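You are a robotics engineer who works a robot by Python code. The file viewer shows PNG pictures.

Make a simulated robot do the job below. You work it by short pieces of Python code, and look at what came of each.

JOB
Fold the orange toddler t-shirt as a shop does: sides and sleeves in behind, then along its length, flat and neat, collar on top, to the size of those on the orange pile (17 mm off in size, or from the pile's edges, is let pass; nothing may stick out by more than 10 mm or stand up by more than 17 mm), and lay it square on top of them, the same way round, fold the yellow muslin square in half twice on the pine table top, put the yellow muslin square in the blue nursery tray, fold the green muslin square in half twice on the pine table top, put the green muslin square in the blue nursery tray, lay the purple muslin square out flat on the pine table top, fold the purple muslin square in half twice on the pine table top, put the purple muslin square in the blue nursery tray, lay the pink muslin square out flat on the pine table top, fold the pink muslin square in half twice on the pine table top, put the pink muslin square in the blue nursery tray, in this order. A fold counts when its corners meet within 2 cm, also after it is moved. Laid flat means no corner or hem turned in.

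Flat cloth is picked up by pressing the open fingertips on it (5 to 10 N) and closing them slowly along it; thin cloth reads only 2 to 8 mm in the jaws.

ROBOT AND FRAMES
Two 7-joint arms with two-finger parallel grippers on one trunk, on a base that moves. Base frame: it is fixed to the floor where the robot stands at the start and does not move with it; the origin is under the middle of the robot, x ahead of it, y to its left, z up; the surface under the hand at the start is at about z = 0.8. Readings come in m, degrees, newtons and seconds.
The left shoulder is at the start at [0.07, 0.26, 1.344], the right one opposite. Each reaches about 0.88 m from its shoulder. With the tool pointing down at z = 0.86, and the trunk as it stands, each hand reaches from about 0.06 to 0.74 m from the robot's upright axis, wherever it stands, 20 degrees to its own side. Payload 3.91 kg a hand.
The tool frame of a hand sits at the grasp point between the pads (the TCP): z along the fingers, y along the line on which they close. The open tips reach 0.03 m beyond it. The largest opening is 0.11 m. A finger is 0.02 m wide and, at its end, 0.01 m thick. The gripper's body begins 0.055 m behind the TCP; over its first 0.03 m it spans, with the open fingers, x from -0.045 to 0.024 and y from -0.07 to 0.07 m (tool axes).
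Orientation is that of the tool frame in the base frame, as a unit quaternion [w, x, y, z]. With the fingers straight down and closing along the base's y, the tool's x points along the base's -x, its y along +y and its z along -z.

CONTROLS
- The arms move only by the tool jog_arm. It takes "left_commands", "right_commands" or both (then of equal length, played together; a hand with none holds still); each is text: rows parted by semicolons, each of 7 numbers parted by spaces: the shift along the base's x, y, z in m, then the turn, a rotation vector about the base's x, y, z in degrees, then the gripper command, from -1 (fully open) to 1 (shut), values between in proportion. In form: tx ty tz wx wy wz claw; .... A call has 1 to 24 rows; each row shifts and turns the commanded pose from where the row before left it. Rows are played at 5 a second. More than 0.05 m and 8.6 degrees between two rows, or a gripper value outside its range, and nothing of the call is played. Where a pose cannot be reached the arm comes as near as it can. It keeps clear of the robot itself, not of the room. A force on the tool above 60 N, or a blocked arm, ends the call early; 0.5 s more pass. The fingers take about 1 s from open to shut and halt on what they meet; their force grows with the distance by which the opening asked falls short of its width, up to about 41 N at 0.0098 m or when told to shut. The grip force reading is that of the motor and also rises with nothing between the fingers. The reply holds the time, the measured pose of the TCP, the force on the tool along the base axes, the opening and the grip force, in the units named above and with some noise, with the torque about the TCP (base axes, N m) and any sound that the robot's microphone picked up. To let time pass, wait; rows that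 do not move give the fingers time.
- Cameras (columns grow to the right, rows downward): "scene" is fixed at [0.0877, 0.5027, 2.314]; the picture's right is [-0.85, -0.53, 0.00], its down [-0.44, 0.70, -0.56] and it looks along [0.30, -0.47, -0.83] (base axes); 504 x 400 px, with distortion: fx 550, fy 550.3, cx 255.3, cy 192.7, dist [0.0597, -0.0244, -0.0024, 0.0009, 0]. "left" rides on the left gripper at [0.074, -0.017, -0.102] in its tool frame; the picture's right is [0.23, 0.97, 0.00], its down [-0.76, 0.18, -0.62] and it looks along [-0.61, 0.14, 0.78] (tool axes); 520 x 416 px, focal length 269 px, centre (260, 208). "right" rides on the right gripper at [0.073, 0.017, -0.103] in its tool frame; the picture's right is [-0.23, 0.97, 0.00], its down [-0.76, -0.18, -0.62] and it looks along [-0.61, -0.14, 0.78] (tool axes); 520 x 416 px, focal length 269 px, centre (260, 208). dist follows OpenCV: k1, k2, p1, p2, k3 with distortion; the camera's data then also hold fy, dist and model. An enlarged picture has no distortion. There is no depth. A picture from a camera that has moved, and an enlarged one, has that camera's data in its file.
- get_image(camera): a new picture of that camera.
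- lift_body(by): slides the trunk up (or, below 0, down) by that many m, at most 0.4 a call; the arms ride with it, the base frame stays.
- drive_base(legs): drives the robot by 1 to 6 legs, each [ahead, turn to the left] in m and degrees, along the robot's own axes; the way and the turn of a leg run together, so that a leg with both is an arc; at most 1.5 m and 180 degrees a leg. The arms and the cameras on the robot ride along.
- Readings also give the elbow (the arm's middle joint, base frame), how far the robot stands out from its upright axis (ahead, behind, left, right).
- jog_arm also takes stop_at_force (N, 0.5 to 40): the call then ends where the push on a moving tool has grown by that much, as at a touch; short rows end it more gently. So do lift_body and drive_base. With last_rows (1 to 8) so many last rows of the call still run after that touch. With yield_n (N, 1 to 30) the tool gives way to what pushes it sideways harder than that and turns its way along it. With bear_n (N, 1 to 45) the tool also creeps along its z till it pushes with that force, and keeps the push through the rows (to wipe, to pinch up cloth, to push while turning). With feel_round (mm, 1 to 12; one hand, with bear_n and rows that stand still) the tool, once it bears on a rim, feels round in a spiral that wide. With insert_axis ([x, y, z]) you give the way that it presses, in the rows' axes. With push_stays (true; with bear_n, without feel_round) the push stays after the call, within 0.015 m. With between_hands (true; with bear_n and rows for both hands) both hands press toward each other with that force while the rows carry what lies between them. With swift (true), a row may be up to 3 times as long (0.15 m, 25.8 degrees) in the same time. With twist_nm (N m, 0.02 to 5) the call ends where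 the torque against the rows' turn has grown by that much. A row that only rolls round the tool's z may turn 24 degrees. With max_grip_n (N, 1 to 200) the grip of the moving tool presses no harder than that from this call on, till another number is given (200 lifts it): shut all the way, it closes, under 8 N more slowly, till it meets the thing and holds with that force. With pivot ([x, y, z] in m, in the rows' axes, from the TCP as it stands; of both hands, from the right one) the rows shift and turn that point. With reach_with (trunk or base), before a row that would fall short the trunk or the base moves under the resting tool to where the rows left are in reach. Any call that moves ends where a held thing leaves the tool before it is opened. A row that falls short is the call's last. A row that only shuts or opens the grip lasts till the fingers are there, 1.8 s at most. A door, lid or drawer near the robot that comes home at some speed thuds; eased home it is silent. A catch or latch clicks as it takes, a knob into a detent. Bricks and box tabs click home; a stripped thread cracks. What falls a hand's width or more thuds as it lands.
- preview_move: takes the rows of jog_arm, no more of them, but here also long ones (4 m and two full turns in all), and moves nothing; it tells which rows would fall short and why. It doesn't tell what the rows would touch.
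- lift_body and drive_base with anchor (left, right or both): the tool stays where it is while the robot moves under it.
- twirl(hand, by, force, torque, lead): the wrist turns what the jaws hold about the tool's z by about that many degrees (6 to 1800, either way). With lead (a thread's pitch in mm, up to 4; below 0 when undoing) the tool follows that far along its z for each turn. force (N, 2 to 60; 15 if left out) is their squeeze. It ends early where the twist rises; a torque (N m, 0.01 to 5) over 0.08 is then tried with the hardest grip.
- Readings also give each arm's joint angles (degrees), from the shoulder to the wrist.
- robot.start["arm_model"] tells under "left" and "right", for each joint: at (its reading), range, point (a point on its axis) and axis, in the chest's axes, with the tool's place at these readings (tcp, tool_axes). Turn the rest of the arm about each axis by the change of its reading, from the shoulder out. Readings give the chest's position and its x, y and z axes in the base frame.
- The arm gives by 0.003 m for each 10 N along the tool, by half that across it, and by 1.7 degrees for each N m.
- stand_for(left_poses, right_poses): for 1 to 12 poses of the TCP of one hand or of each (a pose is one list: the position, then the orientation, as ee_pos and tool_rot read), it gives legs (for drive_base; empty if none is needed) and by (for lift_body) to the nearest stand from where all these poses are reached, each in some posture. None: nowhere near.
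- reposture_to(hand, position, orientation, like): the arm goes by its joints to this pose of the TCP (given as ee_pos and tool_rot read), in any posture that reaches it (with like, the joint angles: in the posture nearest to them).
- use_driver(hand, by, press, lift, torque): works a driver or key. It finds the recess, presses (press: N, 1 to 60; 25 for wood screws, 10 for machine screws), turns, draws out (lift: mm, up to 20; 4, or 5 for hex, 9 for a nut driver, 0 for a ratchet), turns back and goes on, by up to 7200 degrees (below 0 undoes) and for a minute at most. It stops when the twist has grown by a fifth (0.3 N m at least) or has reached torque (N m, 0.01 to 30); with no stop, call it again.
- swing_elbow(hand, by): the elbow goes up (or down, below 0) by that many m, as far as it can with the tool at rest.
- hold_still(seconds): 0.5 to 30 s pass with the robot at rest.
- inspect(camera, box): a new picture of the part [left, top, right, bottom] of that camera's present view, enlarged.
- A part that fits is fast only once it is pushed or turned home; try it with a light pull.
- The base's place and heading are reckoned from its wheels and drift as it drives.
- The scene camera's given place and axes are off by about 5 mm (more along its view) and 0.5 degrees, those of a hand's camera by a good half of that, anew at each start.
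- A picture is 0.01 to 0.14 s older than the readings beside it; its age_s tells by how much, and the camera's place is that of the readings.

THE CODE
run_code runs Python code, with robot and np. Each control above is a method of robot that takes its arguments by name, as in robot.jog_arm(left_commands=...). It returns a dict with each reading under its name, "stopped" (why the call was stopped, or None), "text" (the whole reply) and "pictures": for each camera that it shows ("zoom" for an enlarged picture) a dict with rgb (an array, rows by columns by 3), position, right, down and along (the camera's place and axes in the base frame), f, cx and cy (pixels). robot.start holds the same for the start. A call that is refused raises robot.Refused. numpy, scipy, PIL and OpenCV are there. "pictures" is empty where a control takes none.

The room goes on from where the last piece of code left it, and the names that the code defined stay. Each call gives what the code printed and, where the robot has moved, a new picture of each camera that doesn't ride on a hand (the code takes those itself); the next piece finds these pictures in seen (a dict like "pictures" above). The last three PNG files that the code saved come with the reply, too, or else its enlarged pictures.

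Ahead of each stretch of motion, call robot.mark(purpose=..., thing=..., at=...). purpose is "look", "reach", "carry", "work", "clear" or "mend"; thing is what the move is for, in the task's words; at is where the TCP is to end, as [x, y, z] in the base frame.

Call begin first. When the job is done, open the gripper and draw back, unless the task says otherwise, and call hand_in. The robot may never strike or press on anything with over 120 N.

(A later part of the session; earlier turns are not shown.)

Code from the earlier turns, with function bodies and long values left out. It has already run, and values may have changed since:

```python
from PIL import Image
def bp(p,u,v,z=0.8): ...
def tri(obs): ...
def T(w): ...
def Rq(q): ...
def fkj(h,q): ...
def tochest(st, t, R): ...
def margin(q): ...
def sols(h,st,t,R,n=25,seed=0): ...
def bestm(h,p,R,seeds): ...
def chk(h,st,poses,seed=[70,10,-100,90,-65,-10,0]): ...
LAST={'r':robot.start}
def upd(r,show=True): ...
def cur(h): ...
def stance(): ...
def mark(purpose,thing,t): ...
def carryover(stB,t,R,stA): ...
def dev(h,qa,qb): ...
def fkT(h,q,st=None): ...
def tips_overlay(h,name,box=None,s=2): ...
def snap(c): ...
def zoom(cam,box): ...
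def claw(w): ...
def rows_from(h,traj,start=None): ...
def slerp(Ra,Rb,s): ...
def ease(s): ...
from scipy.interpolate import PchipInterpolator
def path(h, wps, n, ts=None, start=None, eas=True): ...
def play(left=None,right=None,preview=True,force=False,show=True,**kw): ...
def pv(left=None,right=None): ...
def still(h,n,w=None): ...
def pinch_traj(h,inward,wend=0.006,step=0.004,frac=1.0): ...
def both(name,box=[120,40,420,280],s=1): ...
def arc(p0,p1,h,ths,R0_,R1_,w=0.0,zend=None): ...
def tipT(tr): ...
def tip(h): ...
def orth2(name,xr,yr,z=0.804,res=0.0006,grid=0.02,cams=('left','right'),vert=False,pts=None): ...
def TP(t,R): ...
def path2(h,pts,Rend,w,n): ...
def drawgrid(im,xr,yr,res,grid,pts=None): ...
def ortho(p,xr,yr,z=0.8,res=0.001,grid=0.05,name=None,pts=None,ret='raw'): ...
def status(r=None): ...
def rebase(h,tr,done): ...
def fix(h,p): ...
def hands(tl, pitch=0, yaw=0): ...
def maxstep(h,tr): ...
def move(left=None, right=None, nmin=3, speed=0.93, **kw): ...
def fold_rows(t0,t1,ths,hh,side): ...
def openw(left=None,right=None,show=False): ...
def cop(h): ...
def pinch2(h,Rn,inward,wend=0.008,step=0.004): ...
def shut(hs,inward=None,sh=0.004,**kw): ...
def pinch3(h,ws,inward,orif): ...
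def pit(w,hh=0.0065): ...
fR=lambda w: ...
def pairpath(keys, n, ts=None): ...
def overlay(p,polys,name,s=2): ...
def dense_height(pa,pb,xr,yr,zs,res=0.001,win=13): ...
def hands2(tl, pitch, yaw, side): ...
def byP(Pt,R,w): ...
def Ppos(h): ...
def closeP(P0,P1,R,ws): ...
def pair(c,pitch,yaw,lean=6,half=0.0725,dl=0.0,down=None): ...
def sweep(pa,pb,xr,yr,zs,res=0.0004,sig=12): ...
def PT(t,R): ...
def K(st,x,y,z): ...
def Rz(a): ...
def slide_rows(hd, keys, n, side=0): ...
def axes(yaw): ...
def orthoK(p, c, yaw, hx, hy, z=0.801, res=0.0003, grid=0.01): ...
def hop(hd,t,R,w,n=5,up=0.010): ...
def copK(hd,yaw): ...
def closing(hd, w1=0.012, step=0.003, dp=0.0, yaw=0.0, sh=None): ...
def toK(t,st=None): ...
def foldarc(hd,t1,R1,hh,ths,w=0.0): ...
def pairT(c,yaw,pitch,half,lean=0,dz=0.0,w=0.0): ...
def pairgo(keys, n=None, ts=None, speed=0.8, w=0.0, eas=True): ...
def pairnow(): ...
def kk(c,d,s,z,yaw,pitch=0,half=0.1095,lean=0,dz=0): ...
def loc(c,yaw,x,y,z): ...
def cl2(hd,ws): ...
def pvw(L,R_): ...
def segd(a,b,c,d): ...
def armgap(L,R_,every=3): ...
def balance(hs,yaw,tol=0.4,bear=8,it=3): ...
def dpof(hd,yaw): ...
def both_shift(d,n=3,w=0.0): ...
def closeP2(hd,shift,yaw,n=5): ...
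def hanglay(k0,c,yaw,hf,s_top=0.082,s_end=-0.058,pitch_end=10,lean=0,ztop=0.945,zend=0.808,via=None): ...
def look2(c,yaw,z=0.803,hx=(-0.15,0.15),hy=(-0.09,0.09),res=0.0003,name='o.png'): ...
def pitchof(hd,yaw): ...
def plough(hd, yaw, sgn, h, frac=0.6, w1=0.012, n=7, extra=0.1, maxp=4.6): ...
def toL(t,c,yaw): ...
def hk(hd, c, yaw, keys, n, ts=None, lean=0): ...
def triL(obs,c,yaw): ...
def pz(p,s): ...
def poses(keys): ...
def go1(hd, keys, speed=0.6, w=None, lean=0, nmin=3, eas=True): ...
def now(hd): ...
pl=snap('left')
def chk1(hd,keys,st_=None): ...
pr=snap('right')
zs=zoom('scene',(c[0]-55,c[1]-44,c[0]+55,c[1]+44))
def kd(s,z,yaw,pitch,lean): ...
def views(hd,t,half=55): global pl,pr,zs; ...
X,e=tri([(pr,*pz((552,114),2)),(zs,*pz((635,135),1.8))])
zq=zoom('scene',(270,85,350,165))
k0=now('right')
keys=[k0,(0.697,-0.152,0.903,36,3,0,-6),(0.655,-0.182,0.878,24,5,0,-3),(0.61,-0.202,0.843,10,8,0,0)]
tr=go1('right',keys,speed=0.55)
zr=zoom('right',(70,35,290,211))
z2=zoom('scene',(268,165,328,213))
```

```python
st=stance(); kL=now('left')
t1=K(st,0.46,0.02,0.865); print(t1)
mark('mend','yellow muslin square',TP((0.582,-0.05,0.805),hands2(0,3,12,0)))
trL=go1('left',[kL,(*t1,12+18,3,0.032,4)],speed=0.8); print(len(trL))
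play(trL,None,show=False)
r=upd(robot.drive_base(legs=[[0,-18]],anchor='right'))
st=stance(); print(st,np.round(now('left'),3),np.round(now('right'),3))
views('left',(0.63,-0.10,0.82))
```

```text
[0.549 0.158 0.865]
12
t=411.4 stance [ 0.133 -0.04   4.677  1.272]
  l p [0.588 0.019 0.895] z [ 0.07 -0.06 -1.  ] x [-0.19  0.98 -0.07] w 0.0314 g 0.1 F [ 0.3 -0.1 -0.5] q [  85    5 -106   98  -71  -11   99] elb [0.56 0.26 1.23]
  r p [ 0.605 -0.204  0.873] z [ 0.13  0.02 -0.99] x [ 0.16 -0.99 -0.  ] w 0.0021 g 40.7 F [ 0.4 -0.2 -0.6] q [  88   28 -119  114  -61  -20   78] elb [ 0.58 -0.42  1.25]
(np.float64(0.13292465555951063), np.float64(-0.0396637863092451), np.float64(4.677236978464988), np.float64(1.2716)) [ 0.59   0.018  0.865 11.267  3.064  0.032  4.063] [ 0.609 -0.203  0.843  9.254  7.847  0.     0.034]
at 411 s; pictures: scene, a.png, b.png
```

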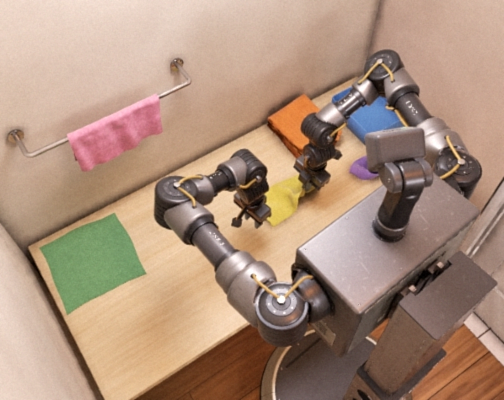

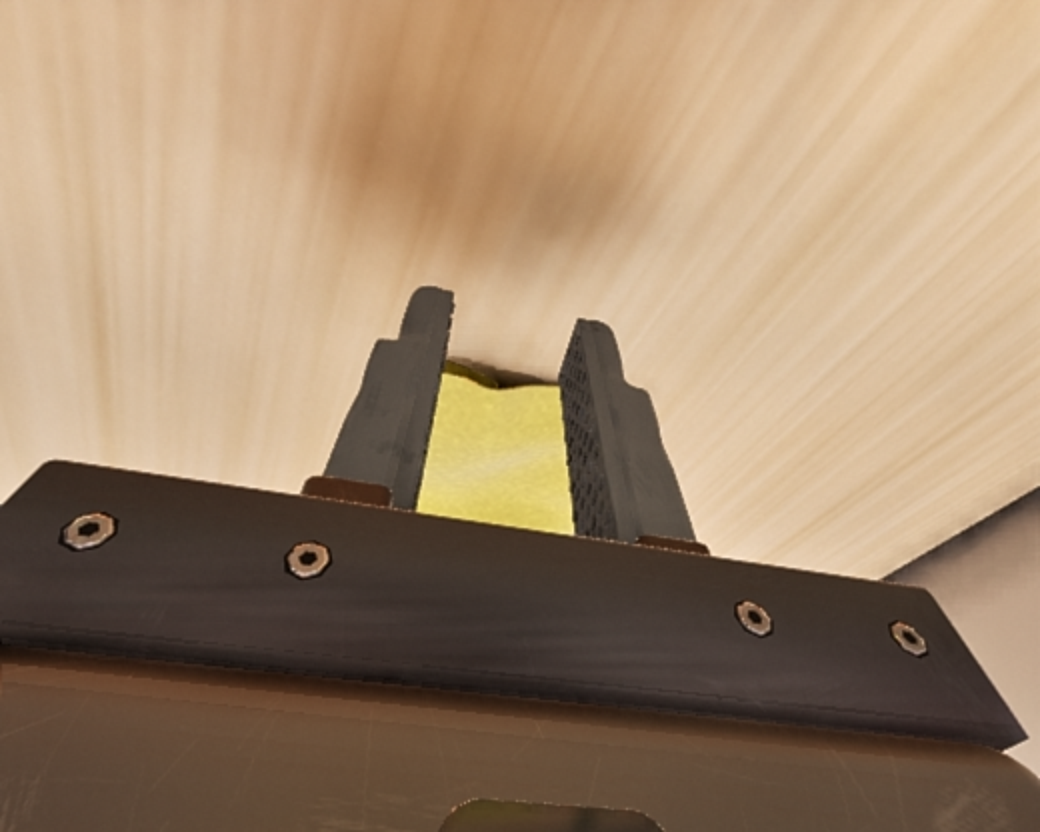

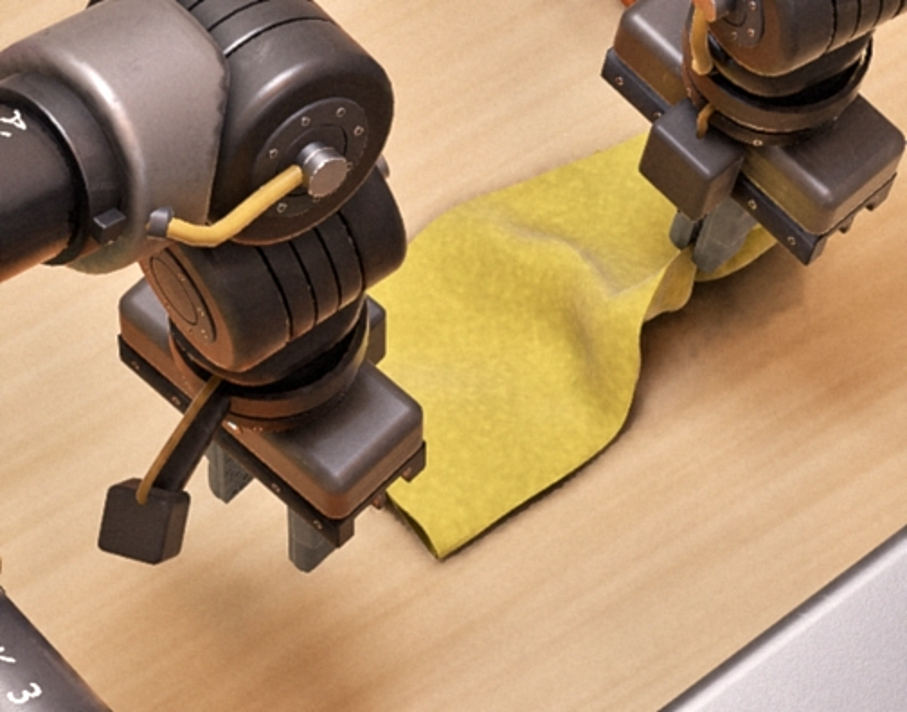

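```python
for nm,p_,z in [('M1a',(440,558),0.801),('sp1',(520,510),0.803),('sp2',(600,455),0.803),('edge',(388,492),0.806)]: print(nm,T(bp(zs,*pz(p_,1.8),z)).round(4))
for nm,p_,z in [('low',(497,383),0.801),('low2',(445,358),0.801),('top',(555,386),0.806)]: print(nm,T(bp(pl,*pz(p_,2),z)).round(4))
pr=snap('right'); Image.fromarray(pr['rgb']).resize((1040,832),Image.BICUBIC).save('a.png')
ortho(zs,(0.52,0.76),(-0.28,0.03),z=0.803,res=0.0003,grid=0.01,name='b.png')
```

```text
M1a [ 0.568 -0.05   0.801]
sp1 [ 0.567 -0.088  0.803]
sp2 [ 0.57  -0.129  0.803]
edge [ 0.602 -0.048  0.806]
low [ 0.613 -0.046  0.801]
low2 [ 0.587 -0.042  0.801]
top [ 0.636 -0.034  0.806]
at 411 s; pictures: a.png, b.png
```

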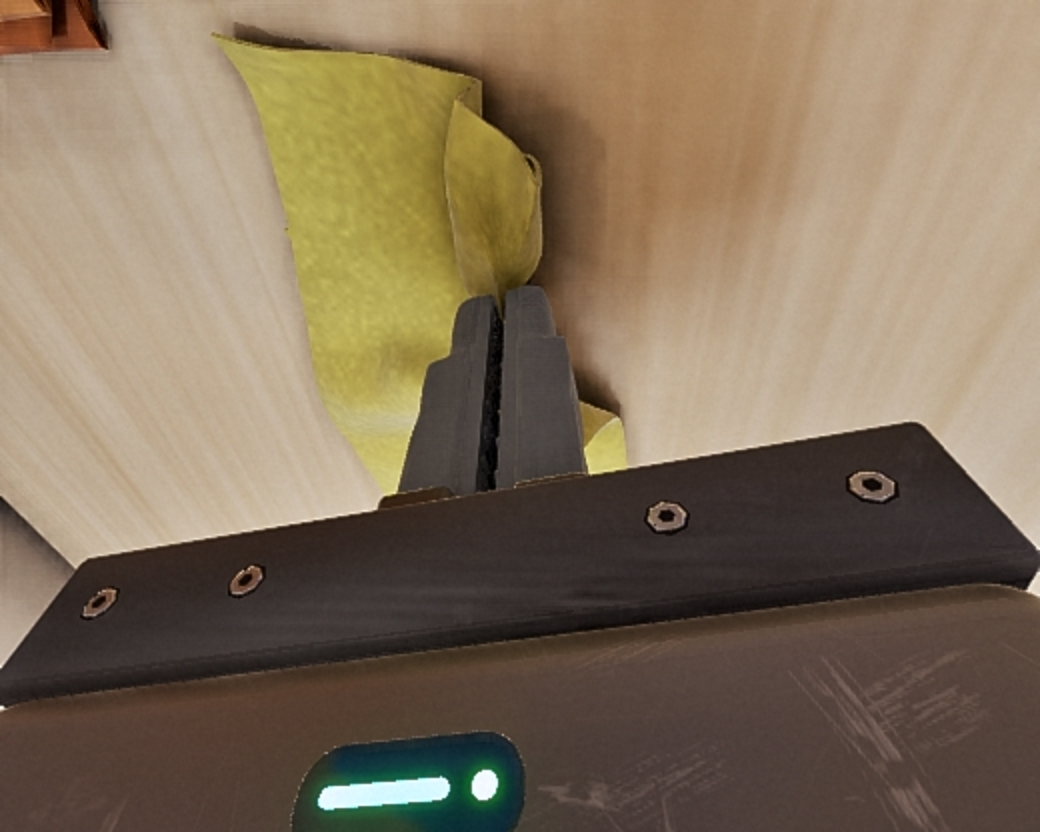

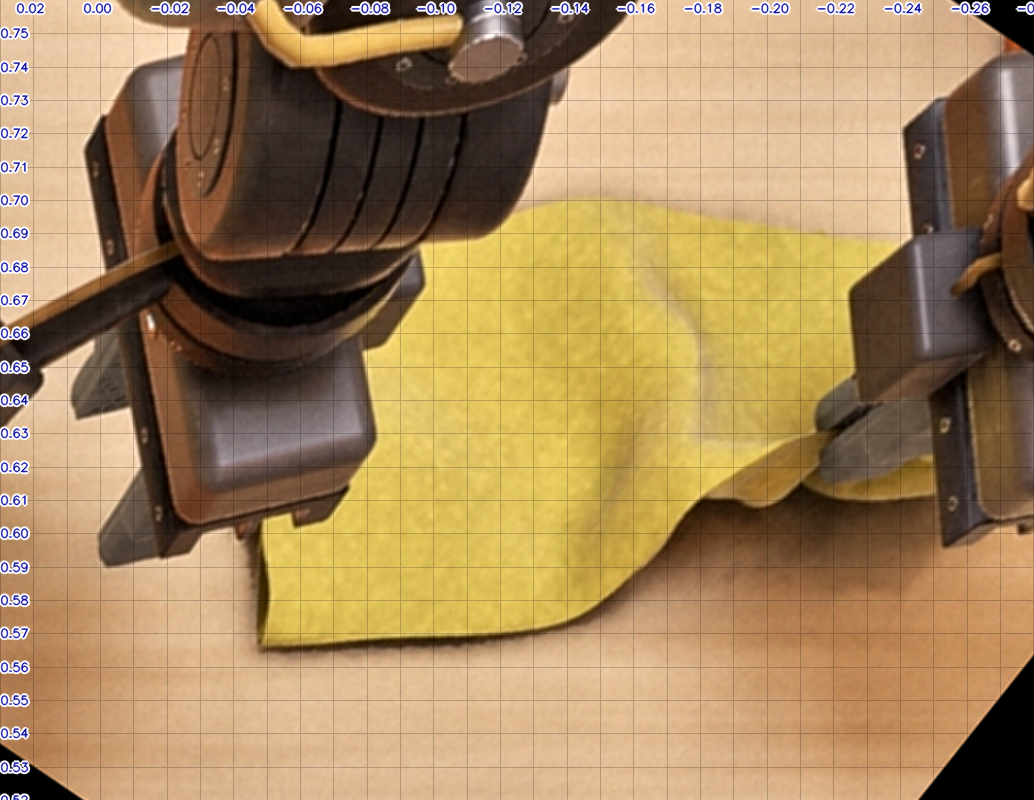

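```python
kL,kR=now('left'),now('right')
trL=go1('left',[kL,(0.578,-0.04,0.838,3,3,0.028,2),(0.5745,-0.058,0.816,0,2.9,0.028,0),(0.574,-0.060,0.8055,0,2.9,0.028,0)],speed=0.6)
trR=go1('right',[kR,(0.592,-0.208,0.84,4,5,0,13)],speed=0.6,nmin=len(trL)-2)
n=max(len(trL),len(trR)); armgap(trL+[trL[-1]]*(n-len(trL)),trR+[trR[-1]]*(n-len(trR)),3)
play(trL,trR,show=False)
play(still('left',3),None,bear_n=7,show=False)
print(np.round(now('left'),4),T(LAST['r']['left_ft_force']).round(1),copK('left',0))
views('left',(0.63,-0.13,0.82))
```

```text
0 wrist 0.234 fore 0.234 [  87.    2. -110.   97.  -67.  -10.   99.] [  84.   32. -112.  114.  -65.  -21.   75.]
3 wrist 0.203 fore 0.203 [  81.  -10. -111.   83.  -69.  -10.   89.] [  75.   42. -101.  115.  -61.  -19.   67.]
4 wrist 0.201 fore 0.201 [  78.  -11. -111.   81.  -70.  -11.   87.] [  75.   42. -100.  115.  -62.  -19.   67.]
[ 0.574 -0.06   0.801  0.236  2.989  0.028  0.034] [-0.2  0.5  5.7] [0.004 0.005]
at 414 s; pictures: scene, a.png, b.png
```

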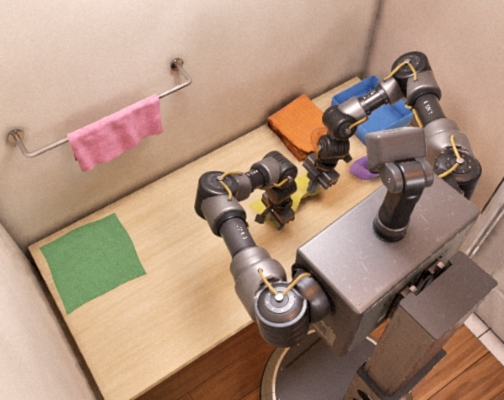

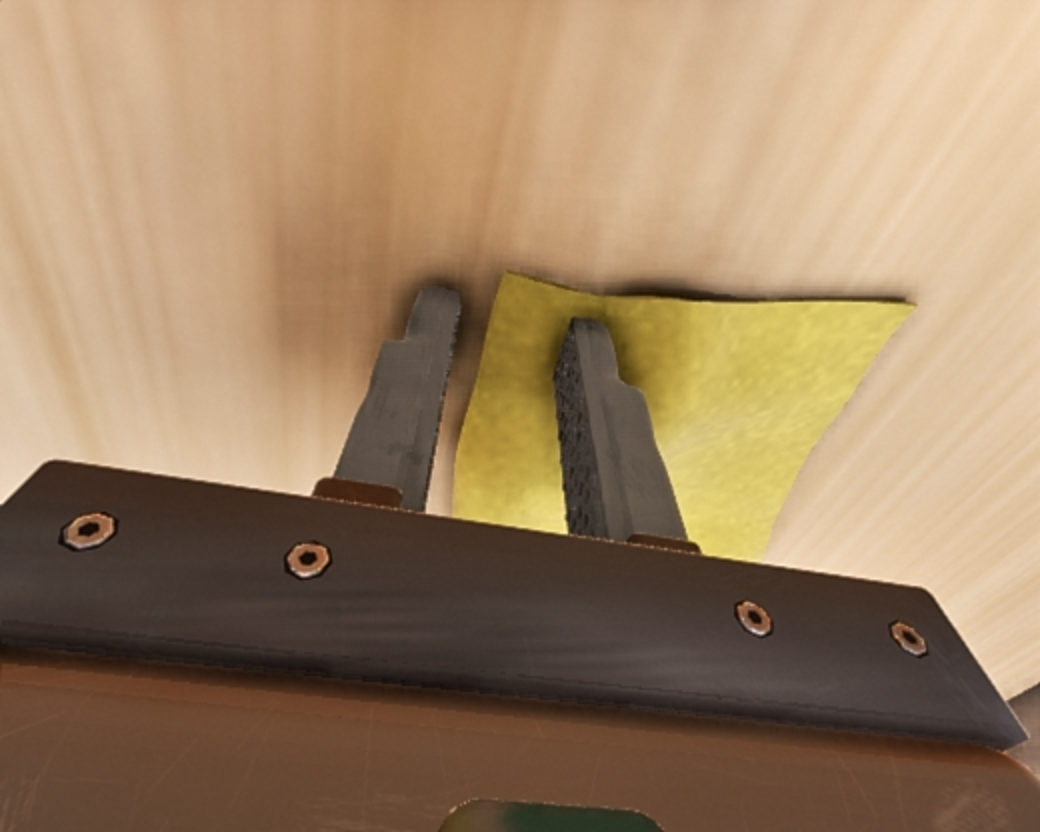

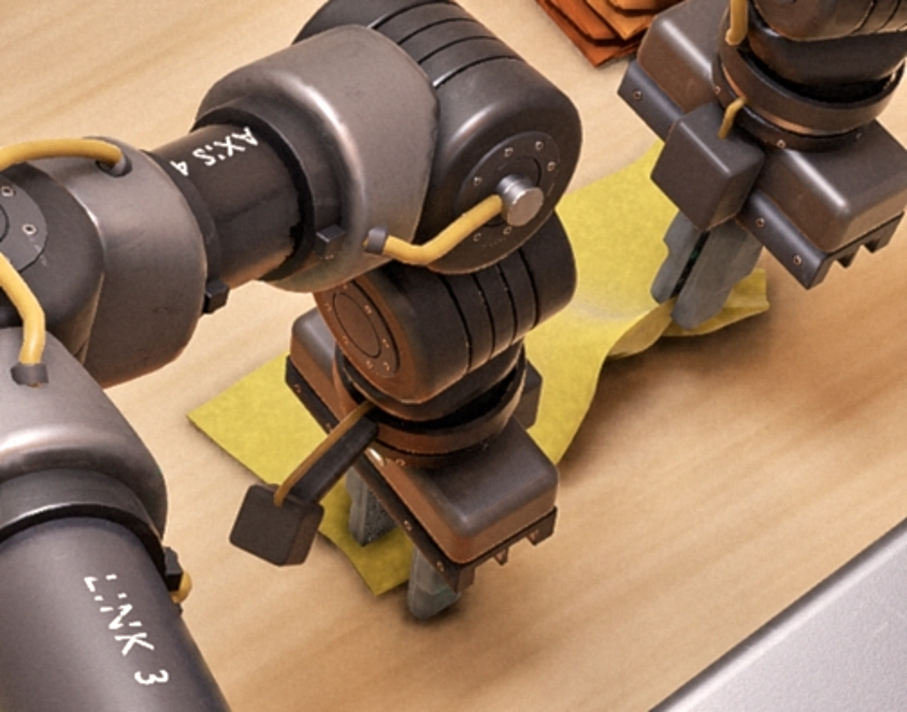

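```python
tr=plough('left',0,+1,0.0019,frac=0.8,w1=0.011,n=5,extra=0.0,maxp=4.6)
p,R,_=tr[-1]; tr+=[(p+np.array([0.002,0,0]),R,0.0)]
play(tr,None,bear_n=7,show=False)
r=LAST['r']; print(np.round(now('left'),4),r['left_grip_width'],r['left_gripper_force'])
views('left',(0.63,-0.13,0.82))
```

```text
[ 0.582 -0.06   0.802  0.236  4.641  0.     0.017] 0.0 32.6
at 416 s; pictures: scene, a.png, b.png
```

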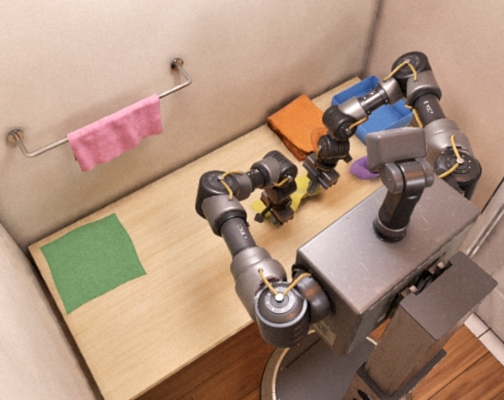

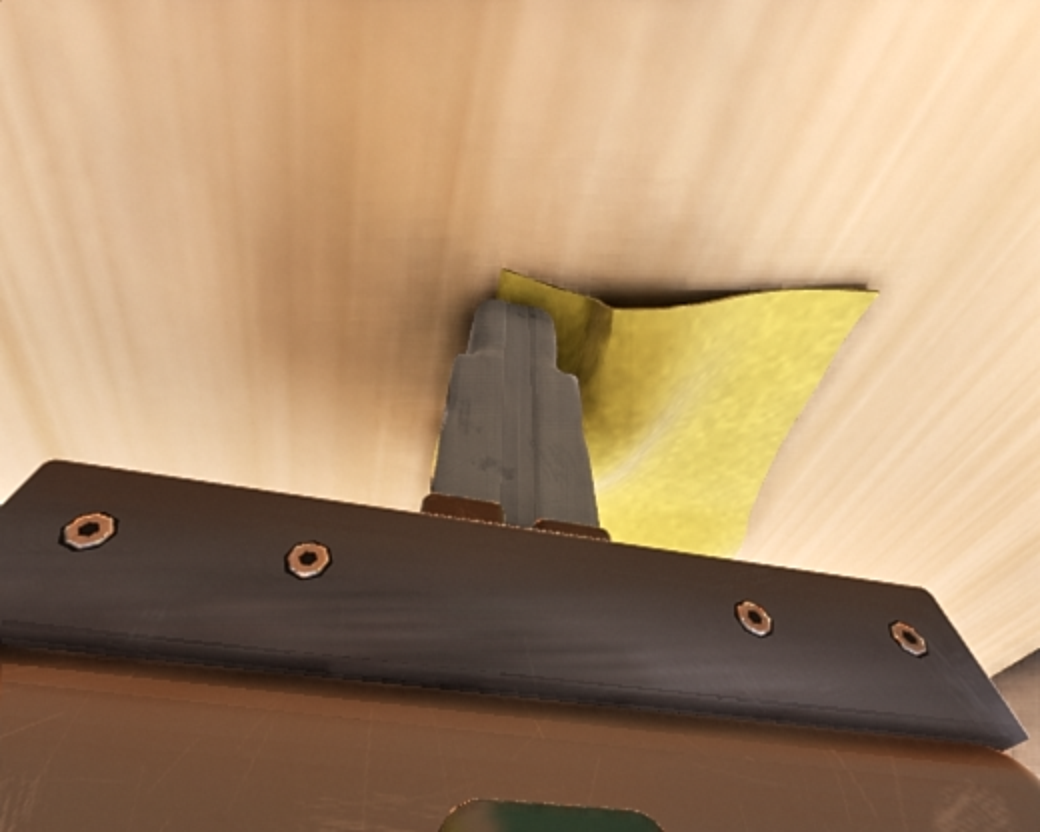

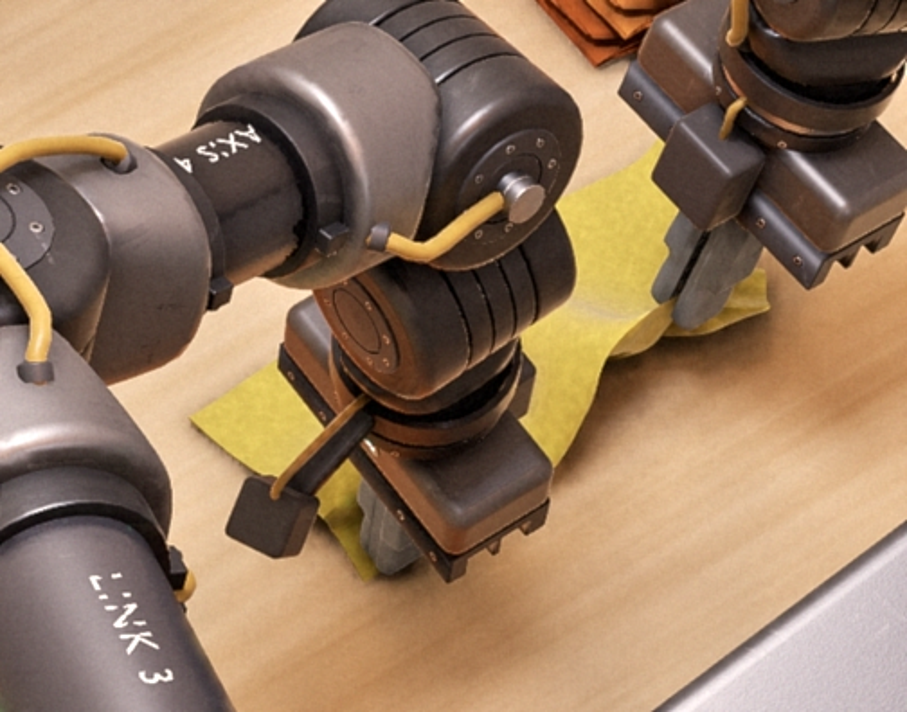

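```python
kL=now('left')
tr=[(TP(t,R),R,w) for t,R,w in [((0.582,-0.060,0.811),hands2(0,4,0,0),0.0),((0.583,-0.060,0.816),hands2(0,3,0,0),0.02),((0.584,-0.061,0.817),hands2(0,2.0,0,0),0.042)]]
play(tr,None,show=False)
r=LAST['r']; print(np.round(now('left'),4),r['left_grip_width'])
pl=snap('left'); Image.fromarray(pl['rgb']).resize((1040,832),Image.BICUBIC).save('a.png')
ortho(pl,(0.54,0.72),(-0.16,-0.01),z=0.803,res=0.00022,grid=0.01,name='b.png')
```

```text
[ 0.585 -0.061  0.814 -0.334  2.1    0.042  0.128] 0.0416
at 417 s; pictures: scene, a.png, b.png
```

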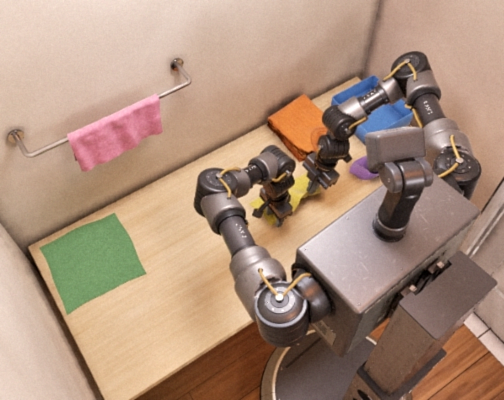

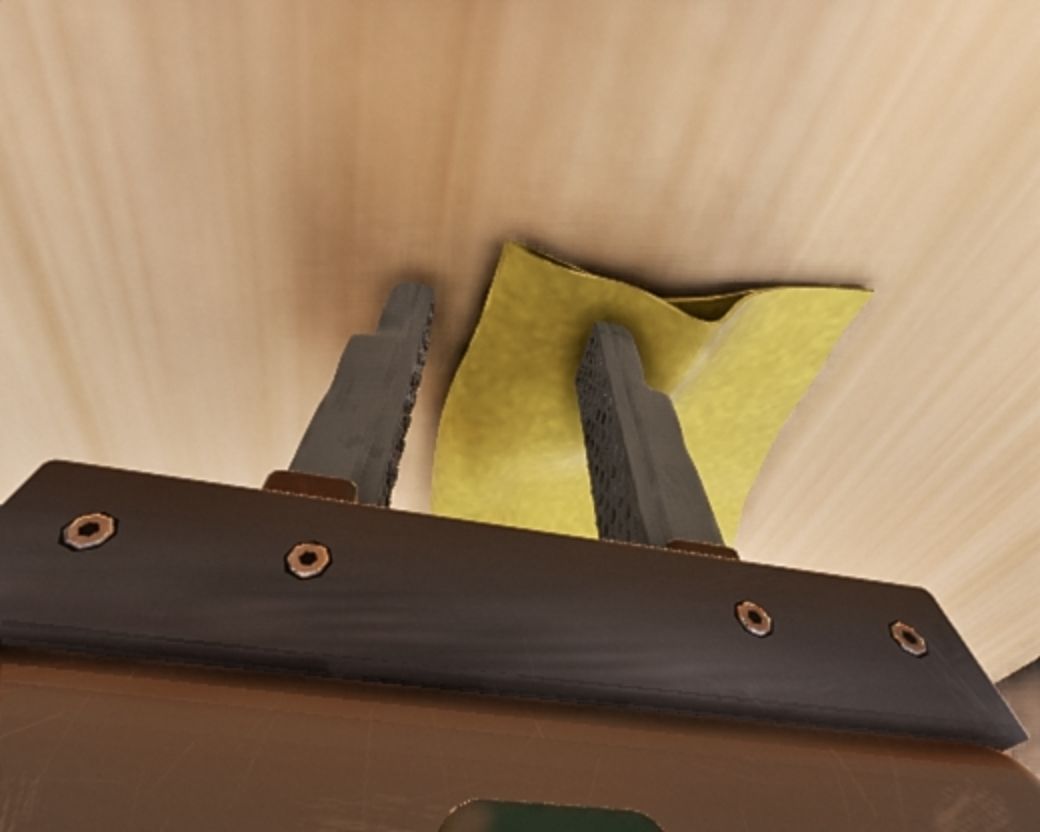

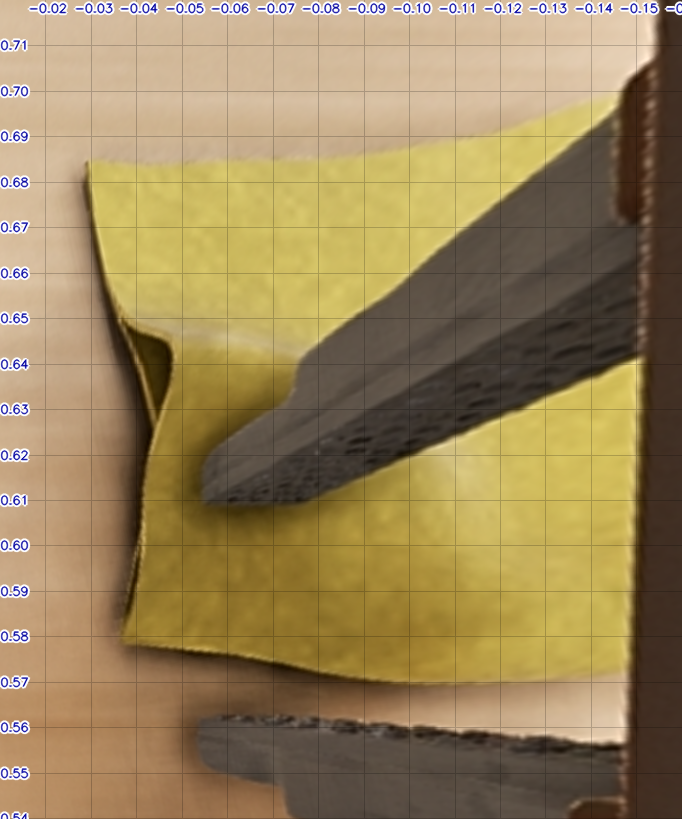

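```python
R=hands2(0,2.1,0,0)
play([(TP((0.586,-0.058,0.808),R),R,0.040),(TP((0.587,-0.057,0.8045),R),R,0.040)],None,show=False)
play(still('left',3),None,bear_n=8,show=False)
print(np.round(now('left'),4),T(LAST['r']['left_ft_force']).round(1),copK('left',0))
tr=plough('left',0,+1,0.0019,frac=0.6,w1=0.022,n=5,extra=0.0,maxp=4.6)
play(tr,None,bear_n=8,show=False)
r=LAST['r']; print(np.round(now('left'),4),T(LAST['r']['left_ft_force']).round(1),copK('left',0),r['left_grip_width'])
pl=snap('left'); Image.fromarray(pl['rgb']).resize((1040,832),Image.BICUBIC).save('a.png')
```

```text
[ 0.587 -0.057  0.802  0.171  2.382  0.04  -0.089] [1.3 0.1 6.5] [ 0.018 -0.001]
[ 0.592 -0.057  0.802  0.231  3.369  0.022 -0.129] [-1.1 -0.2  9.1] [0.013 0.003] 0.022
at 420 s; pictures: scene, a.png
```

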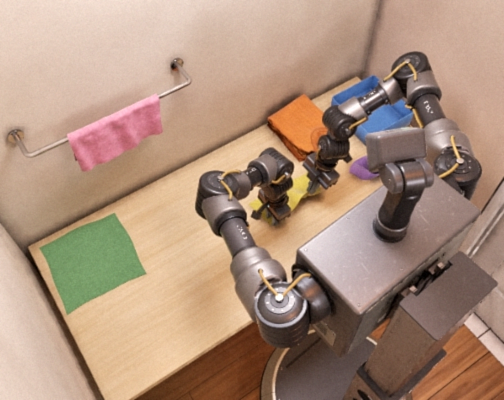

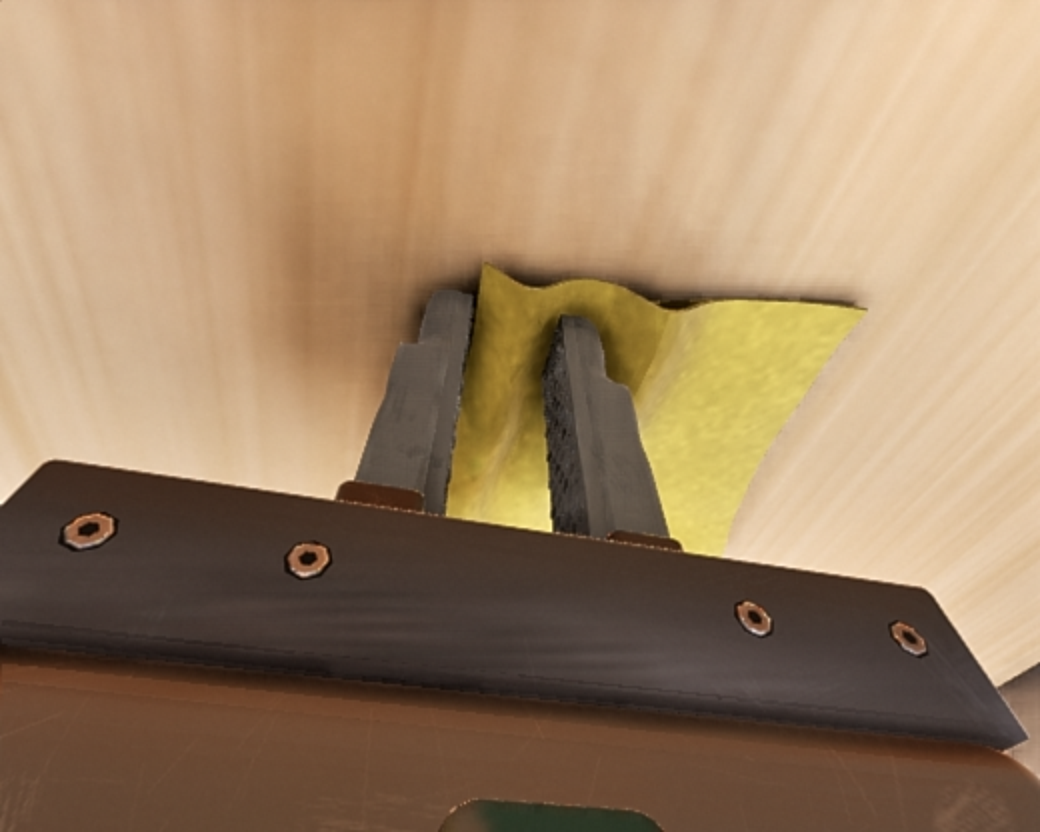

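```python
tr=plough('left',0,+1,0.0019,frac=0.6,w1=0.011,n=3,extra=0.0,maxp=4.6)
p,R,_=tr[-1]; tr+=[(p+np.array([0.001,0,0]),R,0.0)]
play(tr,None,bear_n=7,show=False)
r=LAST['r']; print(np.round(now('left'),4),r['left_grip_width'],r['left_gripper_force'],np.round(now('right'),4))
views('left',(0.63,-0.13,0.82))
```

```text
[ 0.596 -0.058  0.802  0.243  4.516  0.     0.21 ] 0.0034 5.2 [ 0.592 -0.208  0.841  4.074  4.981  0.    13.083]
at 425 s; pictures: scene, a.png, b.png
```

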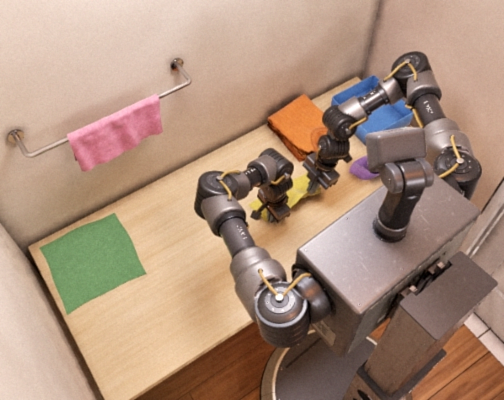

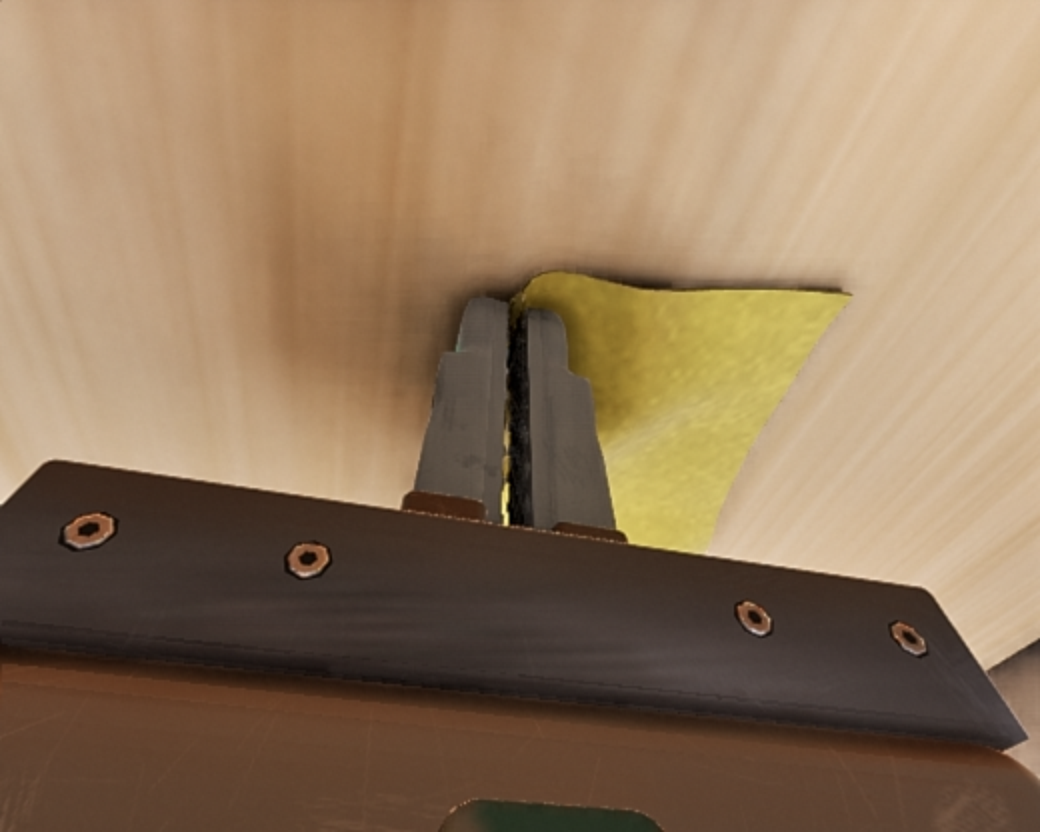

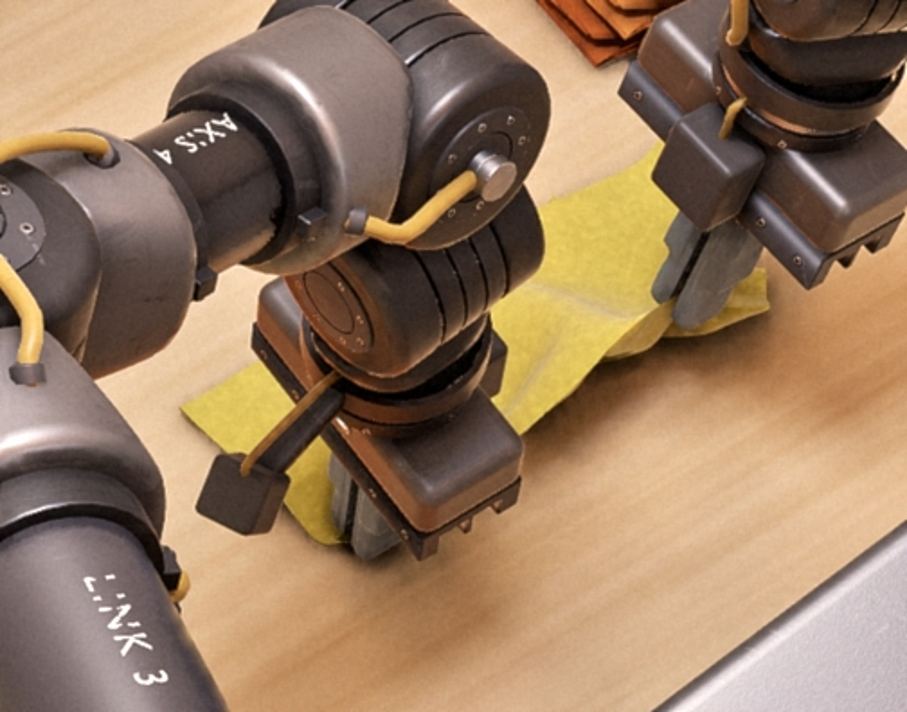

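```python
kL,kR=now('left'),now('right')
hf=0.086; vc=-0.075
KL=[kL,(0.61,-0.045,0.85,0,3,0,2),(0.645,-0.01,0.905,0,1,0,4),(0.672,vc+hf,0.932,0,0,0,4)]
KR=[kR,(0.606,-0.205,0.872,3,3,0,10),(0.643,-0.18,0.923,1,1,0,6),(0.672,vc-hf,0.950,0,0,0,4)]
def go2(KL,KR,speed=0.6,nmin=3,ts=None):
    # both hands through keys (u,v,z,yaw,pitch,w,lean) at the same times
    A,B=np.array(KL,float),np.array(KR,float)
    if ts is None:
        dd=np.max([np.maximum(np.linalg.norm(np.diff(X[:,:3],axis=0),axis=1),np.abs(np.diff(X[:,[3,4,6]],axis=0)).max(1)*0.004) for X in (A,B)],axis=0)+1e-4; ts=np.r_[0,np.cumsum(dd)/dd.sum()]
    fs=PchipInterpolator(ts,A),PchipInterpolator(ts,B)
    for n in range(nmin,90):
        o=[[],[]]
        for i in range(1,n+1):
            for s in (0,1):
                k=fs[s](ease(i/n)); R=hands2(k[6],k[4],k[3],s); o[s].append((TP(k[:3],R),R,k[5]))
        if max(maxstep('left',o[0]),maxstep('right',o[1]))<speed: break
    return o
L,R_=go2(KL,KR,0.55); print(len(L),[round(float(np.linalg.norm((a[0]+0.03*a[1][:,2])-(b[0]+0.03*b[1][:,2]))),3) for a,b in zip(L,R_)]); armgap(L,R_,4)
play(L,R_)
views('left',(0.67,-0.09,0.88))
pr=snap('right'); Image.fromarray(pr['rgb']).resize((1040,832),Image.BICUBIC).save('c.png')
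```

```text
9 [0.156, 0.158, 0.161, 0.165, 0.168, 0.171, 0.172, 0.173, 0.173]
0 wrist 0.205 fore 0.205 [  79.   -9. -110.   78.  -69.  -11.   84.] [  80.   41. -106.  115.  -59.  -17.   69.]
4 wrist 0.210 fore 0.210 [  90.   -3. -110.   84.  -67.    0.   83.] [  91.   33. -108.  111.  -66.   -6.   79.]
8 wrist 0.203 fore 0.203 [  96.    0. -111.   79.  -66.   11.   76.] [ 100.   24. -112.  100.  -67.    6.   80.]
t=427.7 stance [ 0.133 -0.041  4.701  1.271]
  l p [0.674 0.013 0.959] z [-0.   -0.07 -1.  ] x [ 0.    1.   -0.07] w 0.0030 g 4.3 F [ 0.3 -2.5 -0.2] q [  94    0 -108   78  -70    9   73] elb [0.56 0.23 1.29]
  r p [ 0.673 -0.163  0.98 ] z [ 0.    0.07 -1.  ] x [-0.   -1.   -0.07] w 0.0021 g 40.9 F [-0.   2.5 -1.4] q [  99   24 -111  100  -67    6   80] elb [ 0.59 -0.39  1.32]
at 428 s; pictures: scene, a.png, b.png, c.png
```

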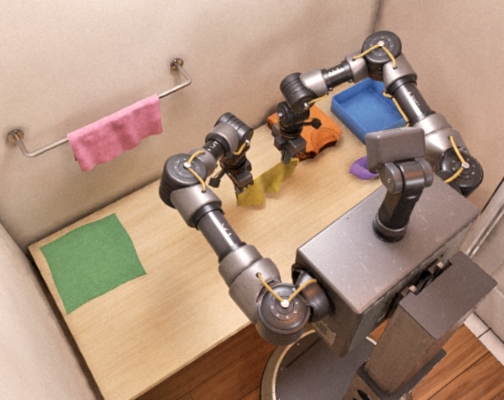

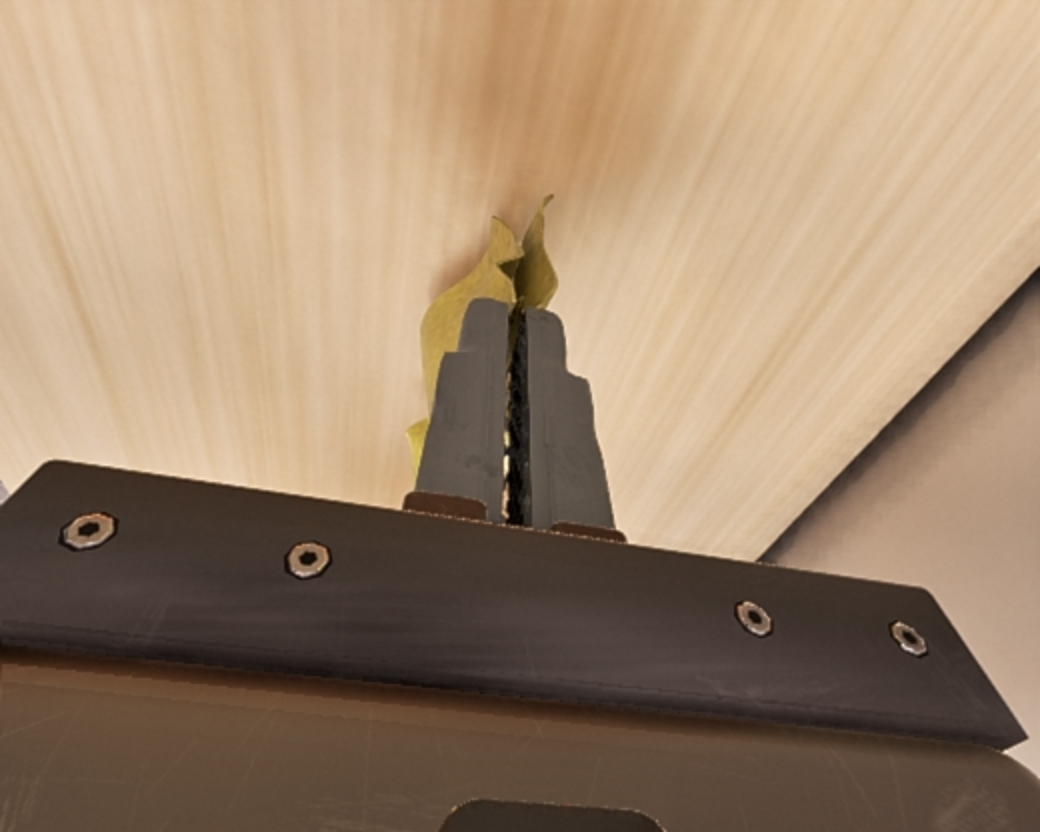

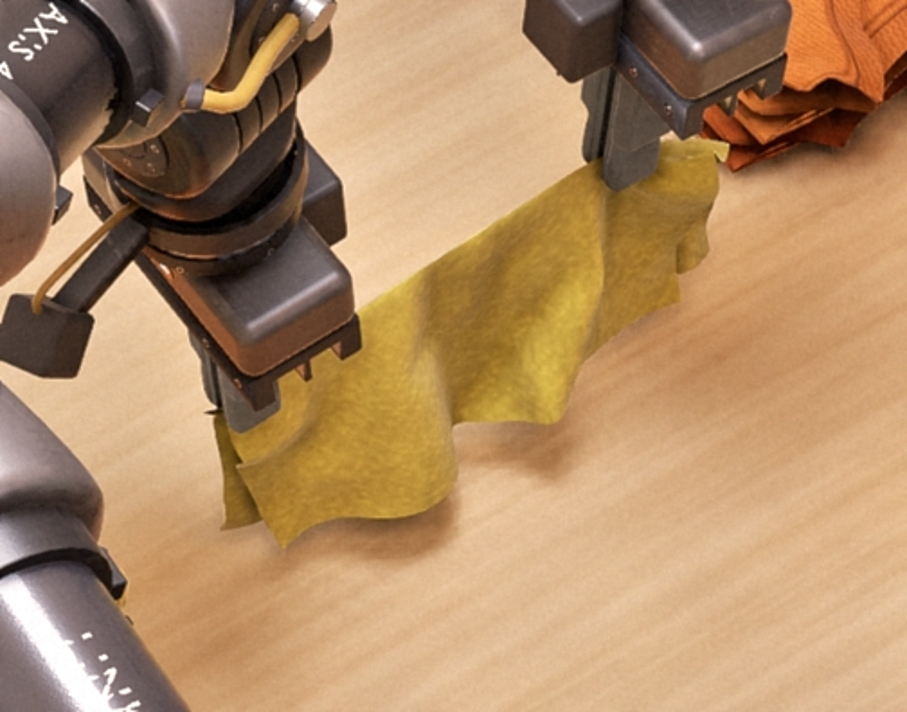

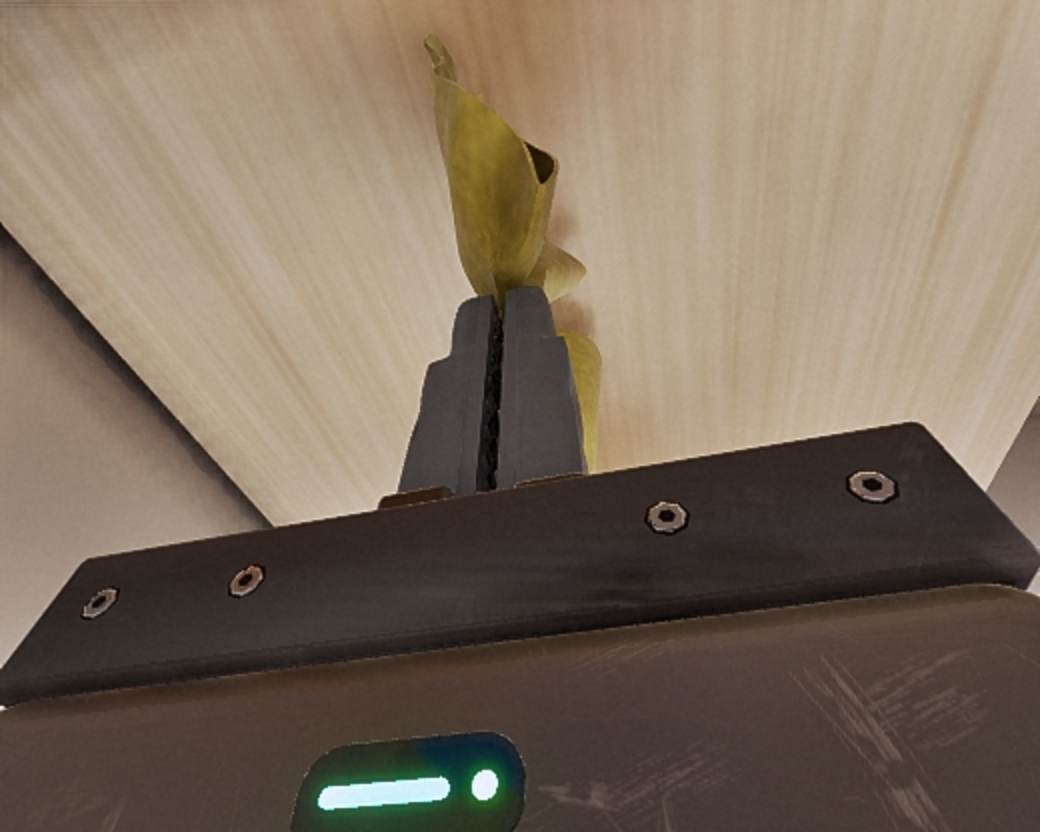

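```python
hf=0.0825
L,R_=go2([now('left'),(0.676,vc+hf,0.93,0,0,0,5)],[now('right'),(0.676,vc-hf,0.944,0,0,0,5)],0.5,nmin=2)
play(L,R_)
views('left',(0.67,-0.09,0.88))
pr=snap('right'); Image.fromarray(pr['rgb']).resize((1040,832),Image.BICUBIC).save('c.png')
```

```text
t=429.9 stance [ 0.133 -0.04   4.701  1.271]
  l p [0.676 0.01  0.959] z [ 0.   -0.08 -1.  ] x [-0.    1.   -0.08] w 0.0030 g 4.5 F [ 0.3 -0.3 -0.5] q [  94    0 -107   77  -69    8   74] elb [0.56 0.23 1.28]
  r p [ 0.675 -0.16   0.973] z [-0.    0.08 -1.  ] x [-0.   -1.   -0.08] w 0.0021 g 41.4 F [-0.4 -0.2 -0.6] q [  98   24 -111   98  -66    6   79] elb [ 0.59 -0.39  1.31]
at 430 s; pictures: scene, a.png, b.png, c.png
```

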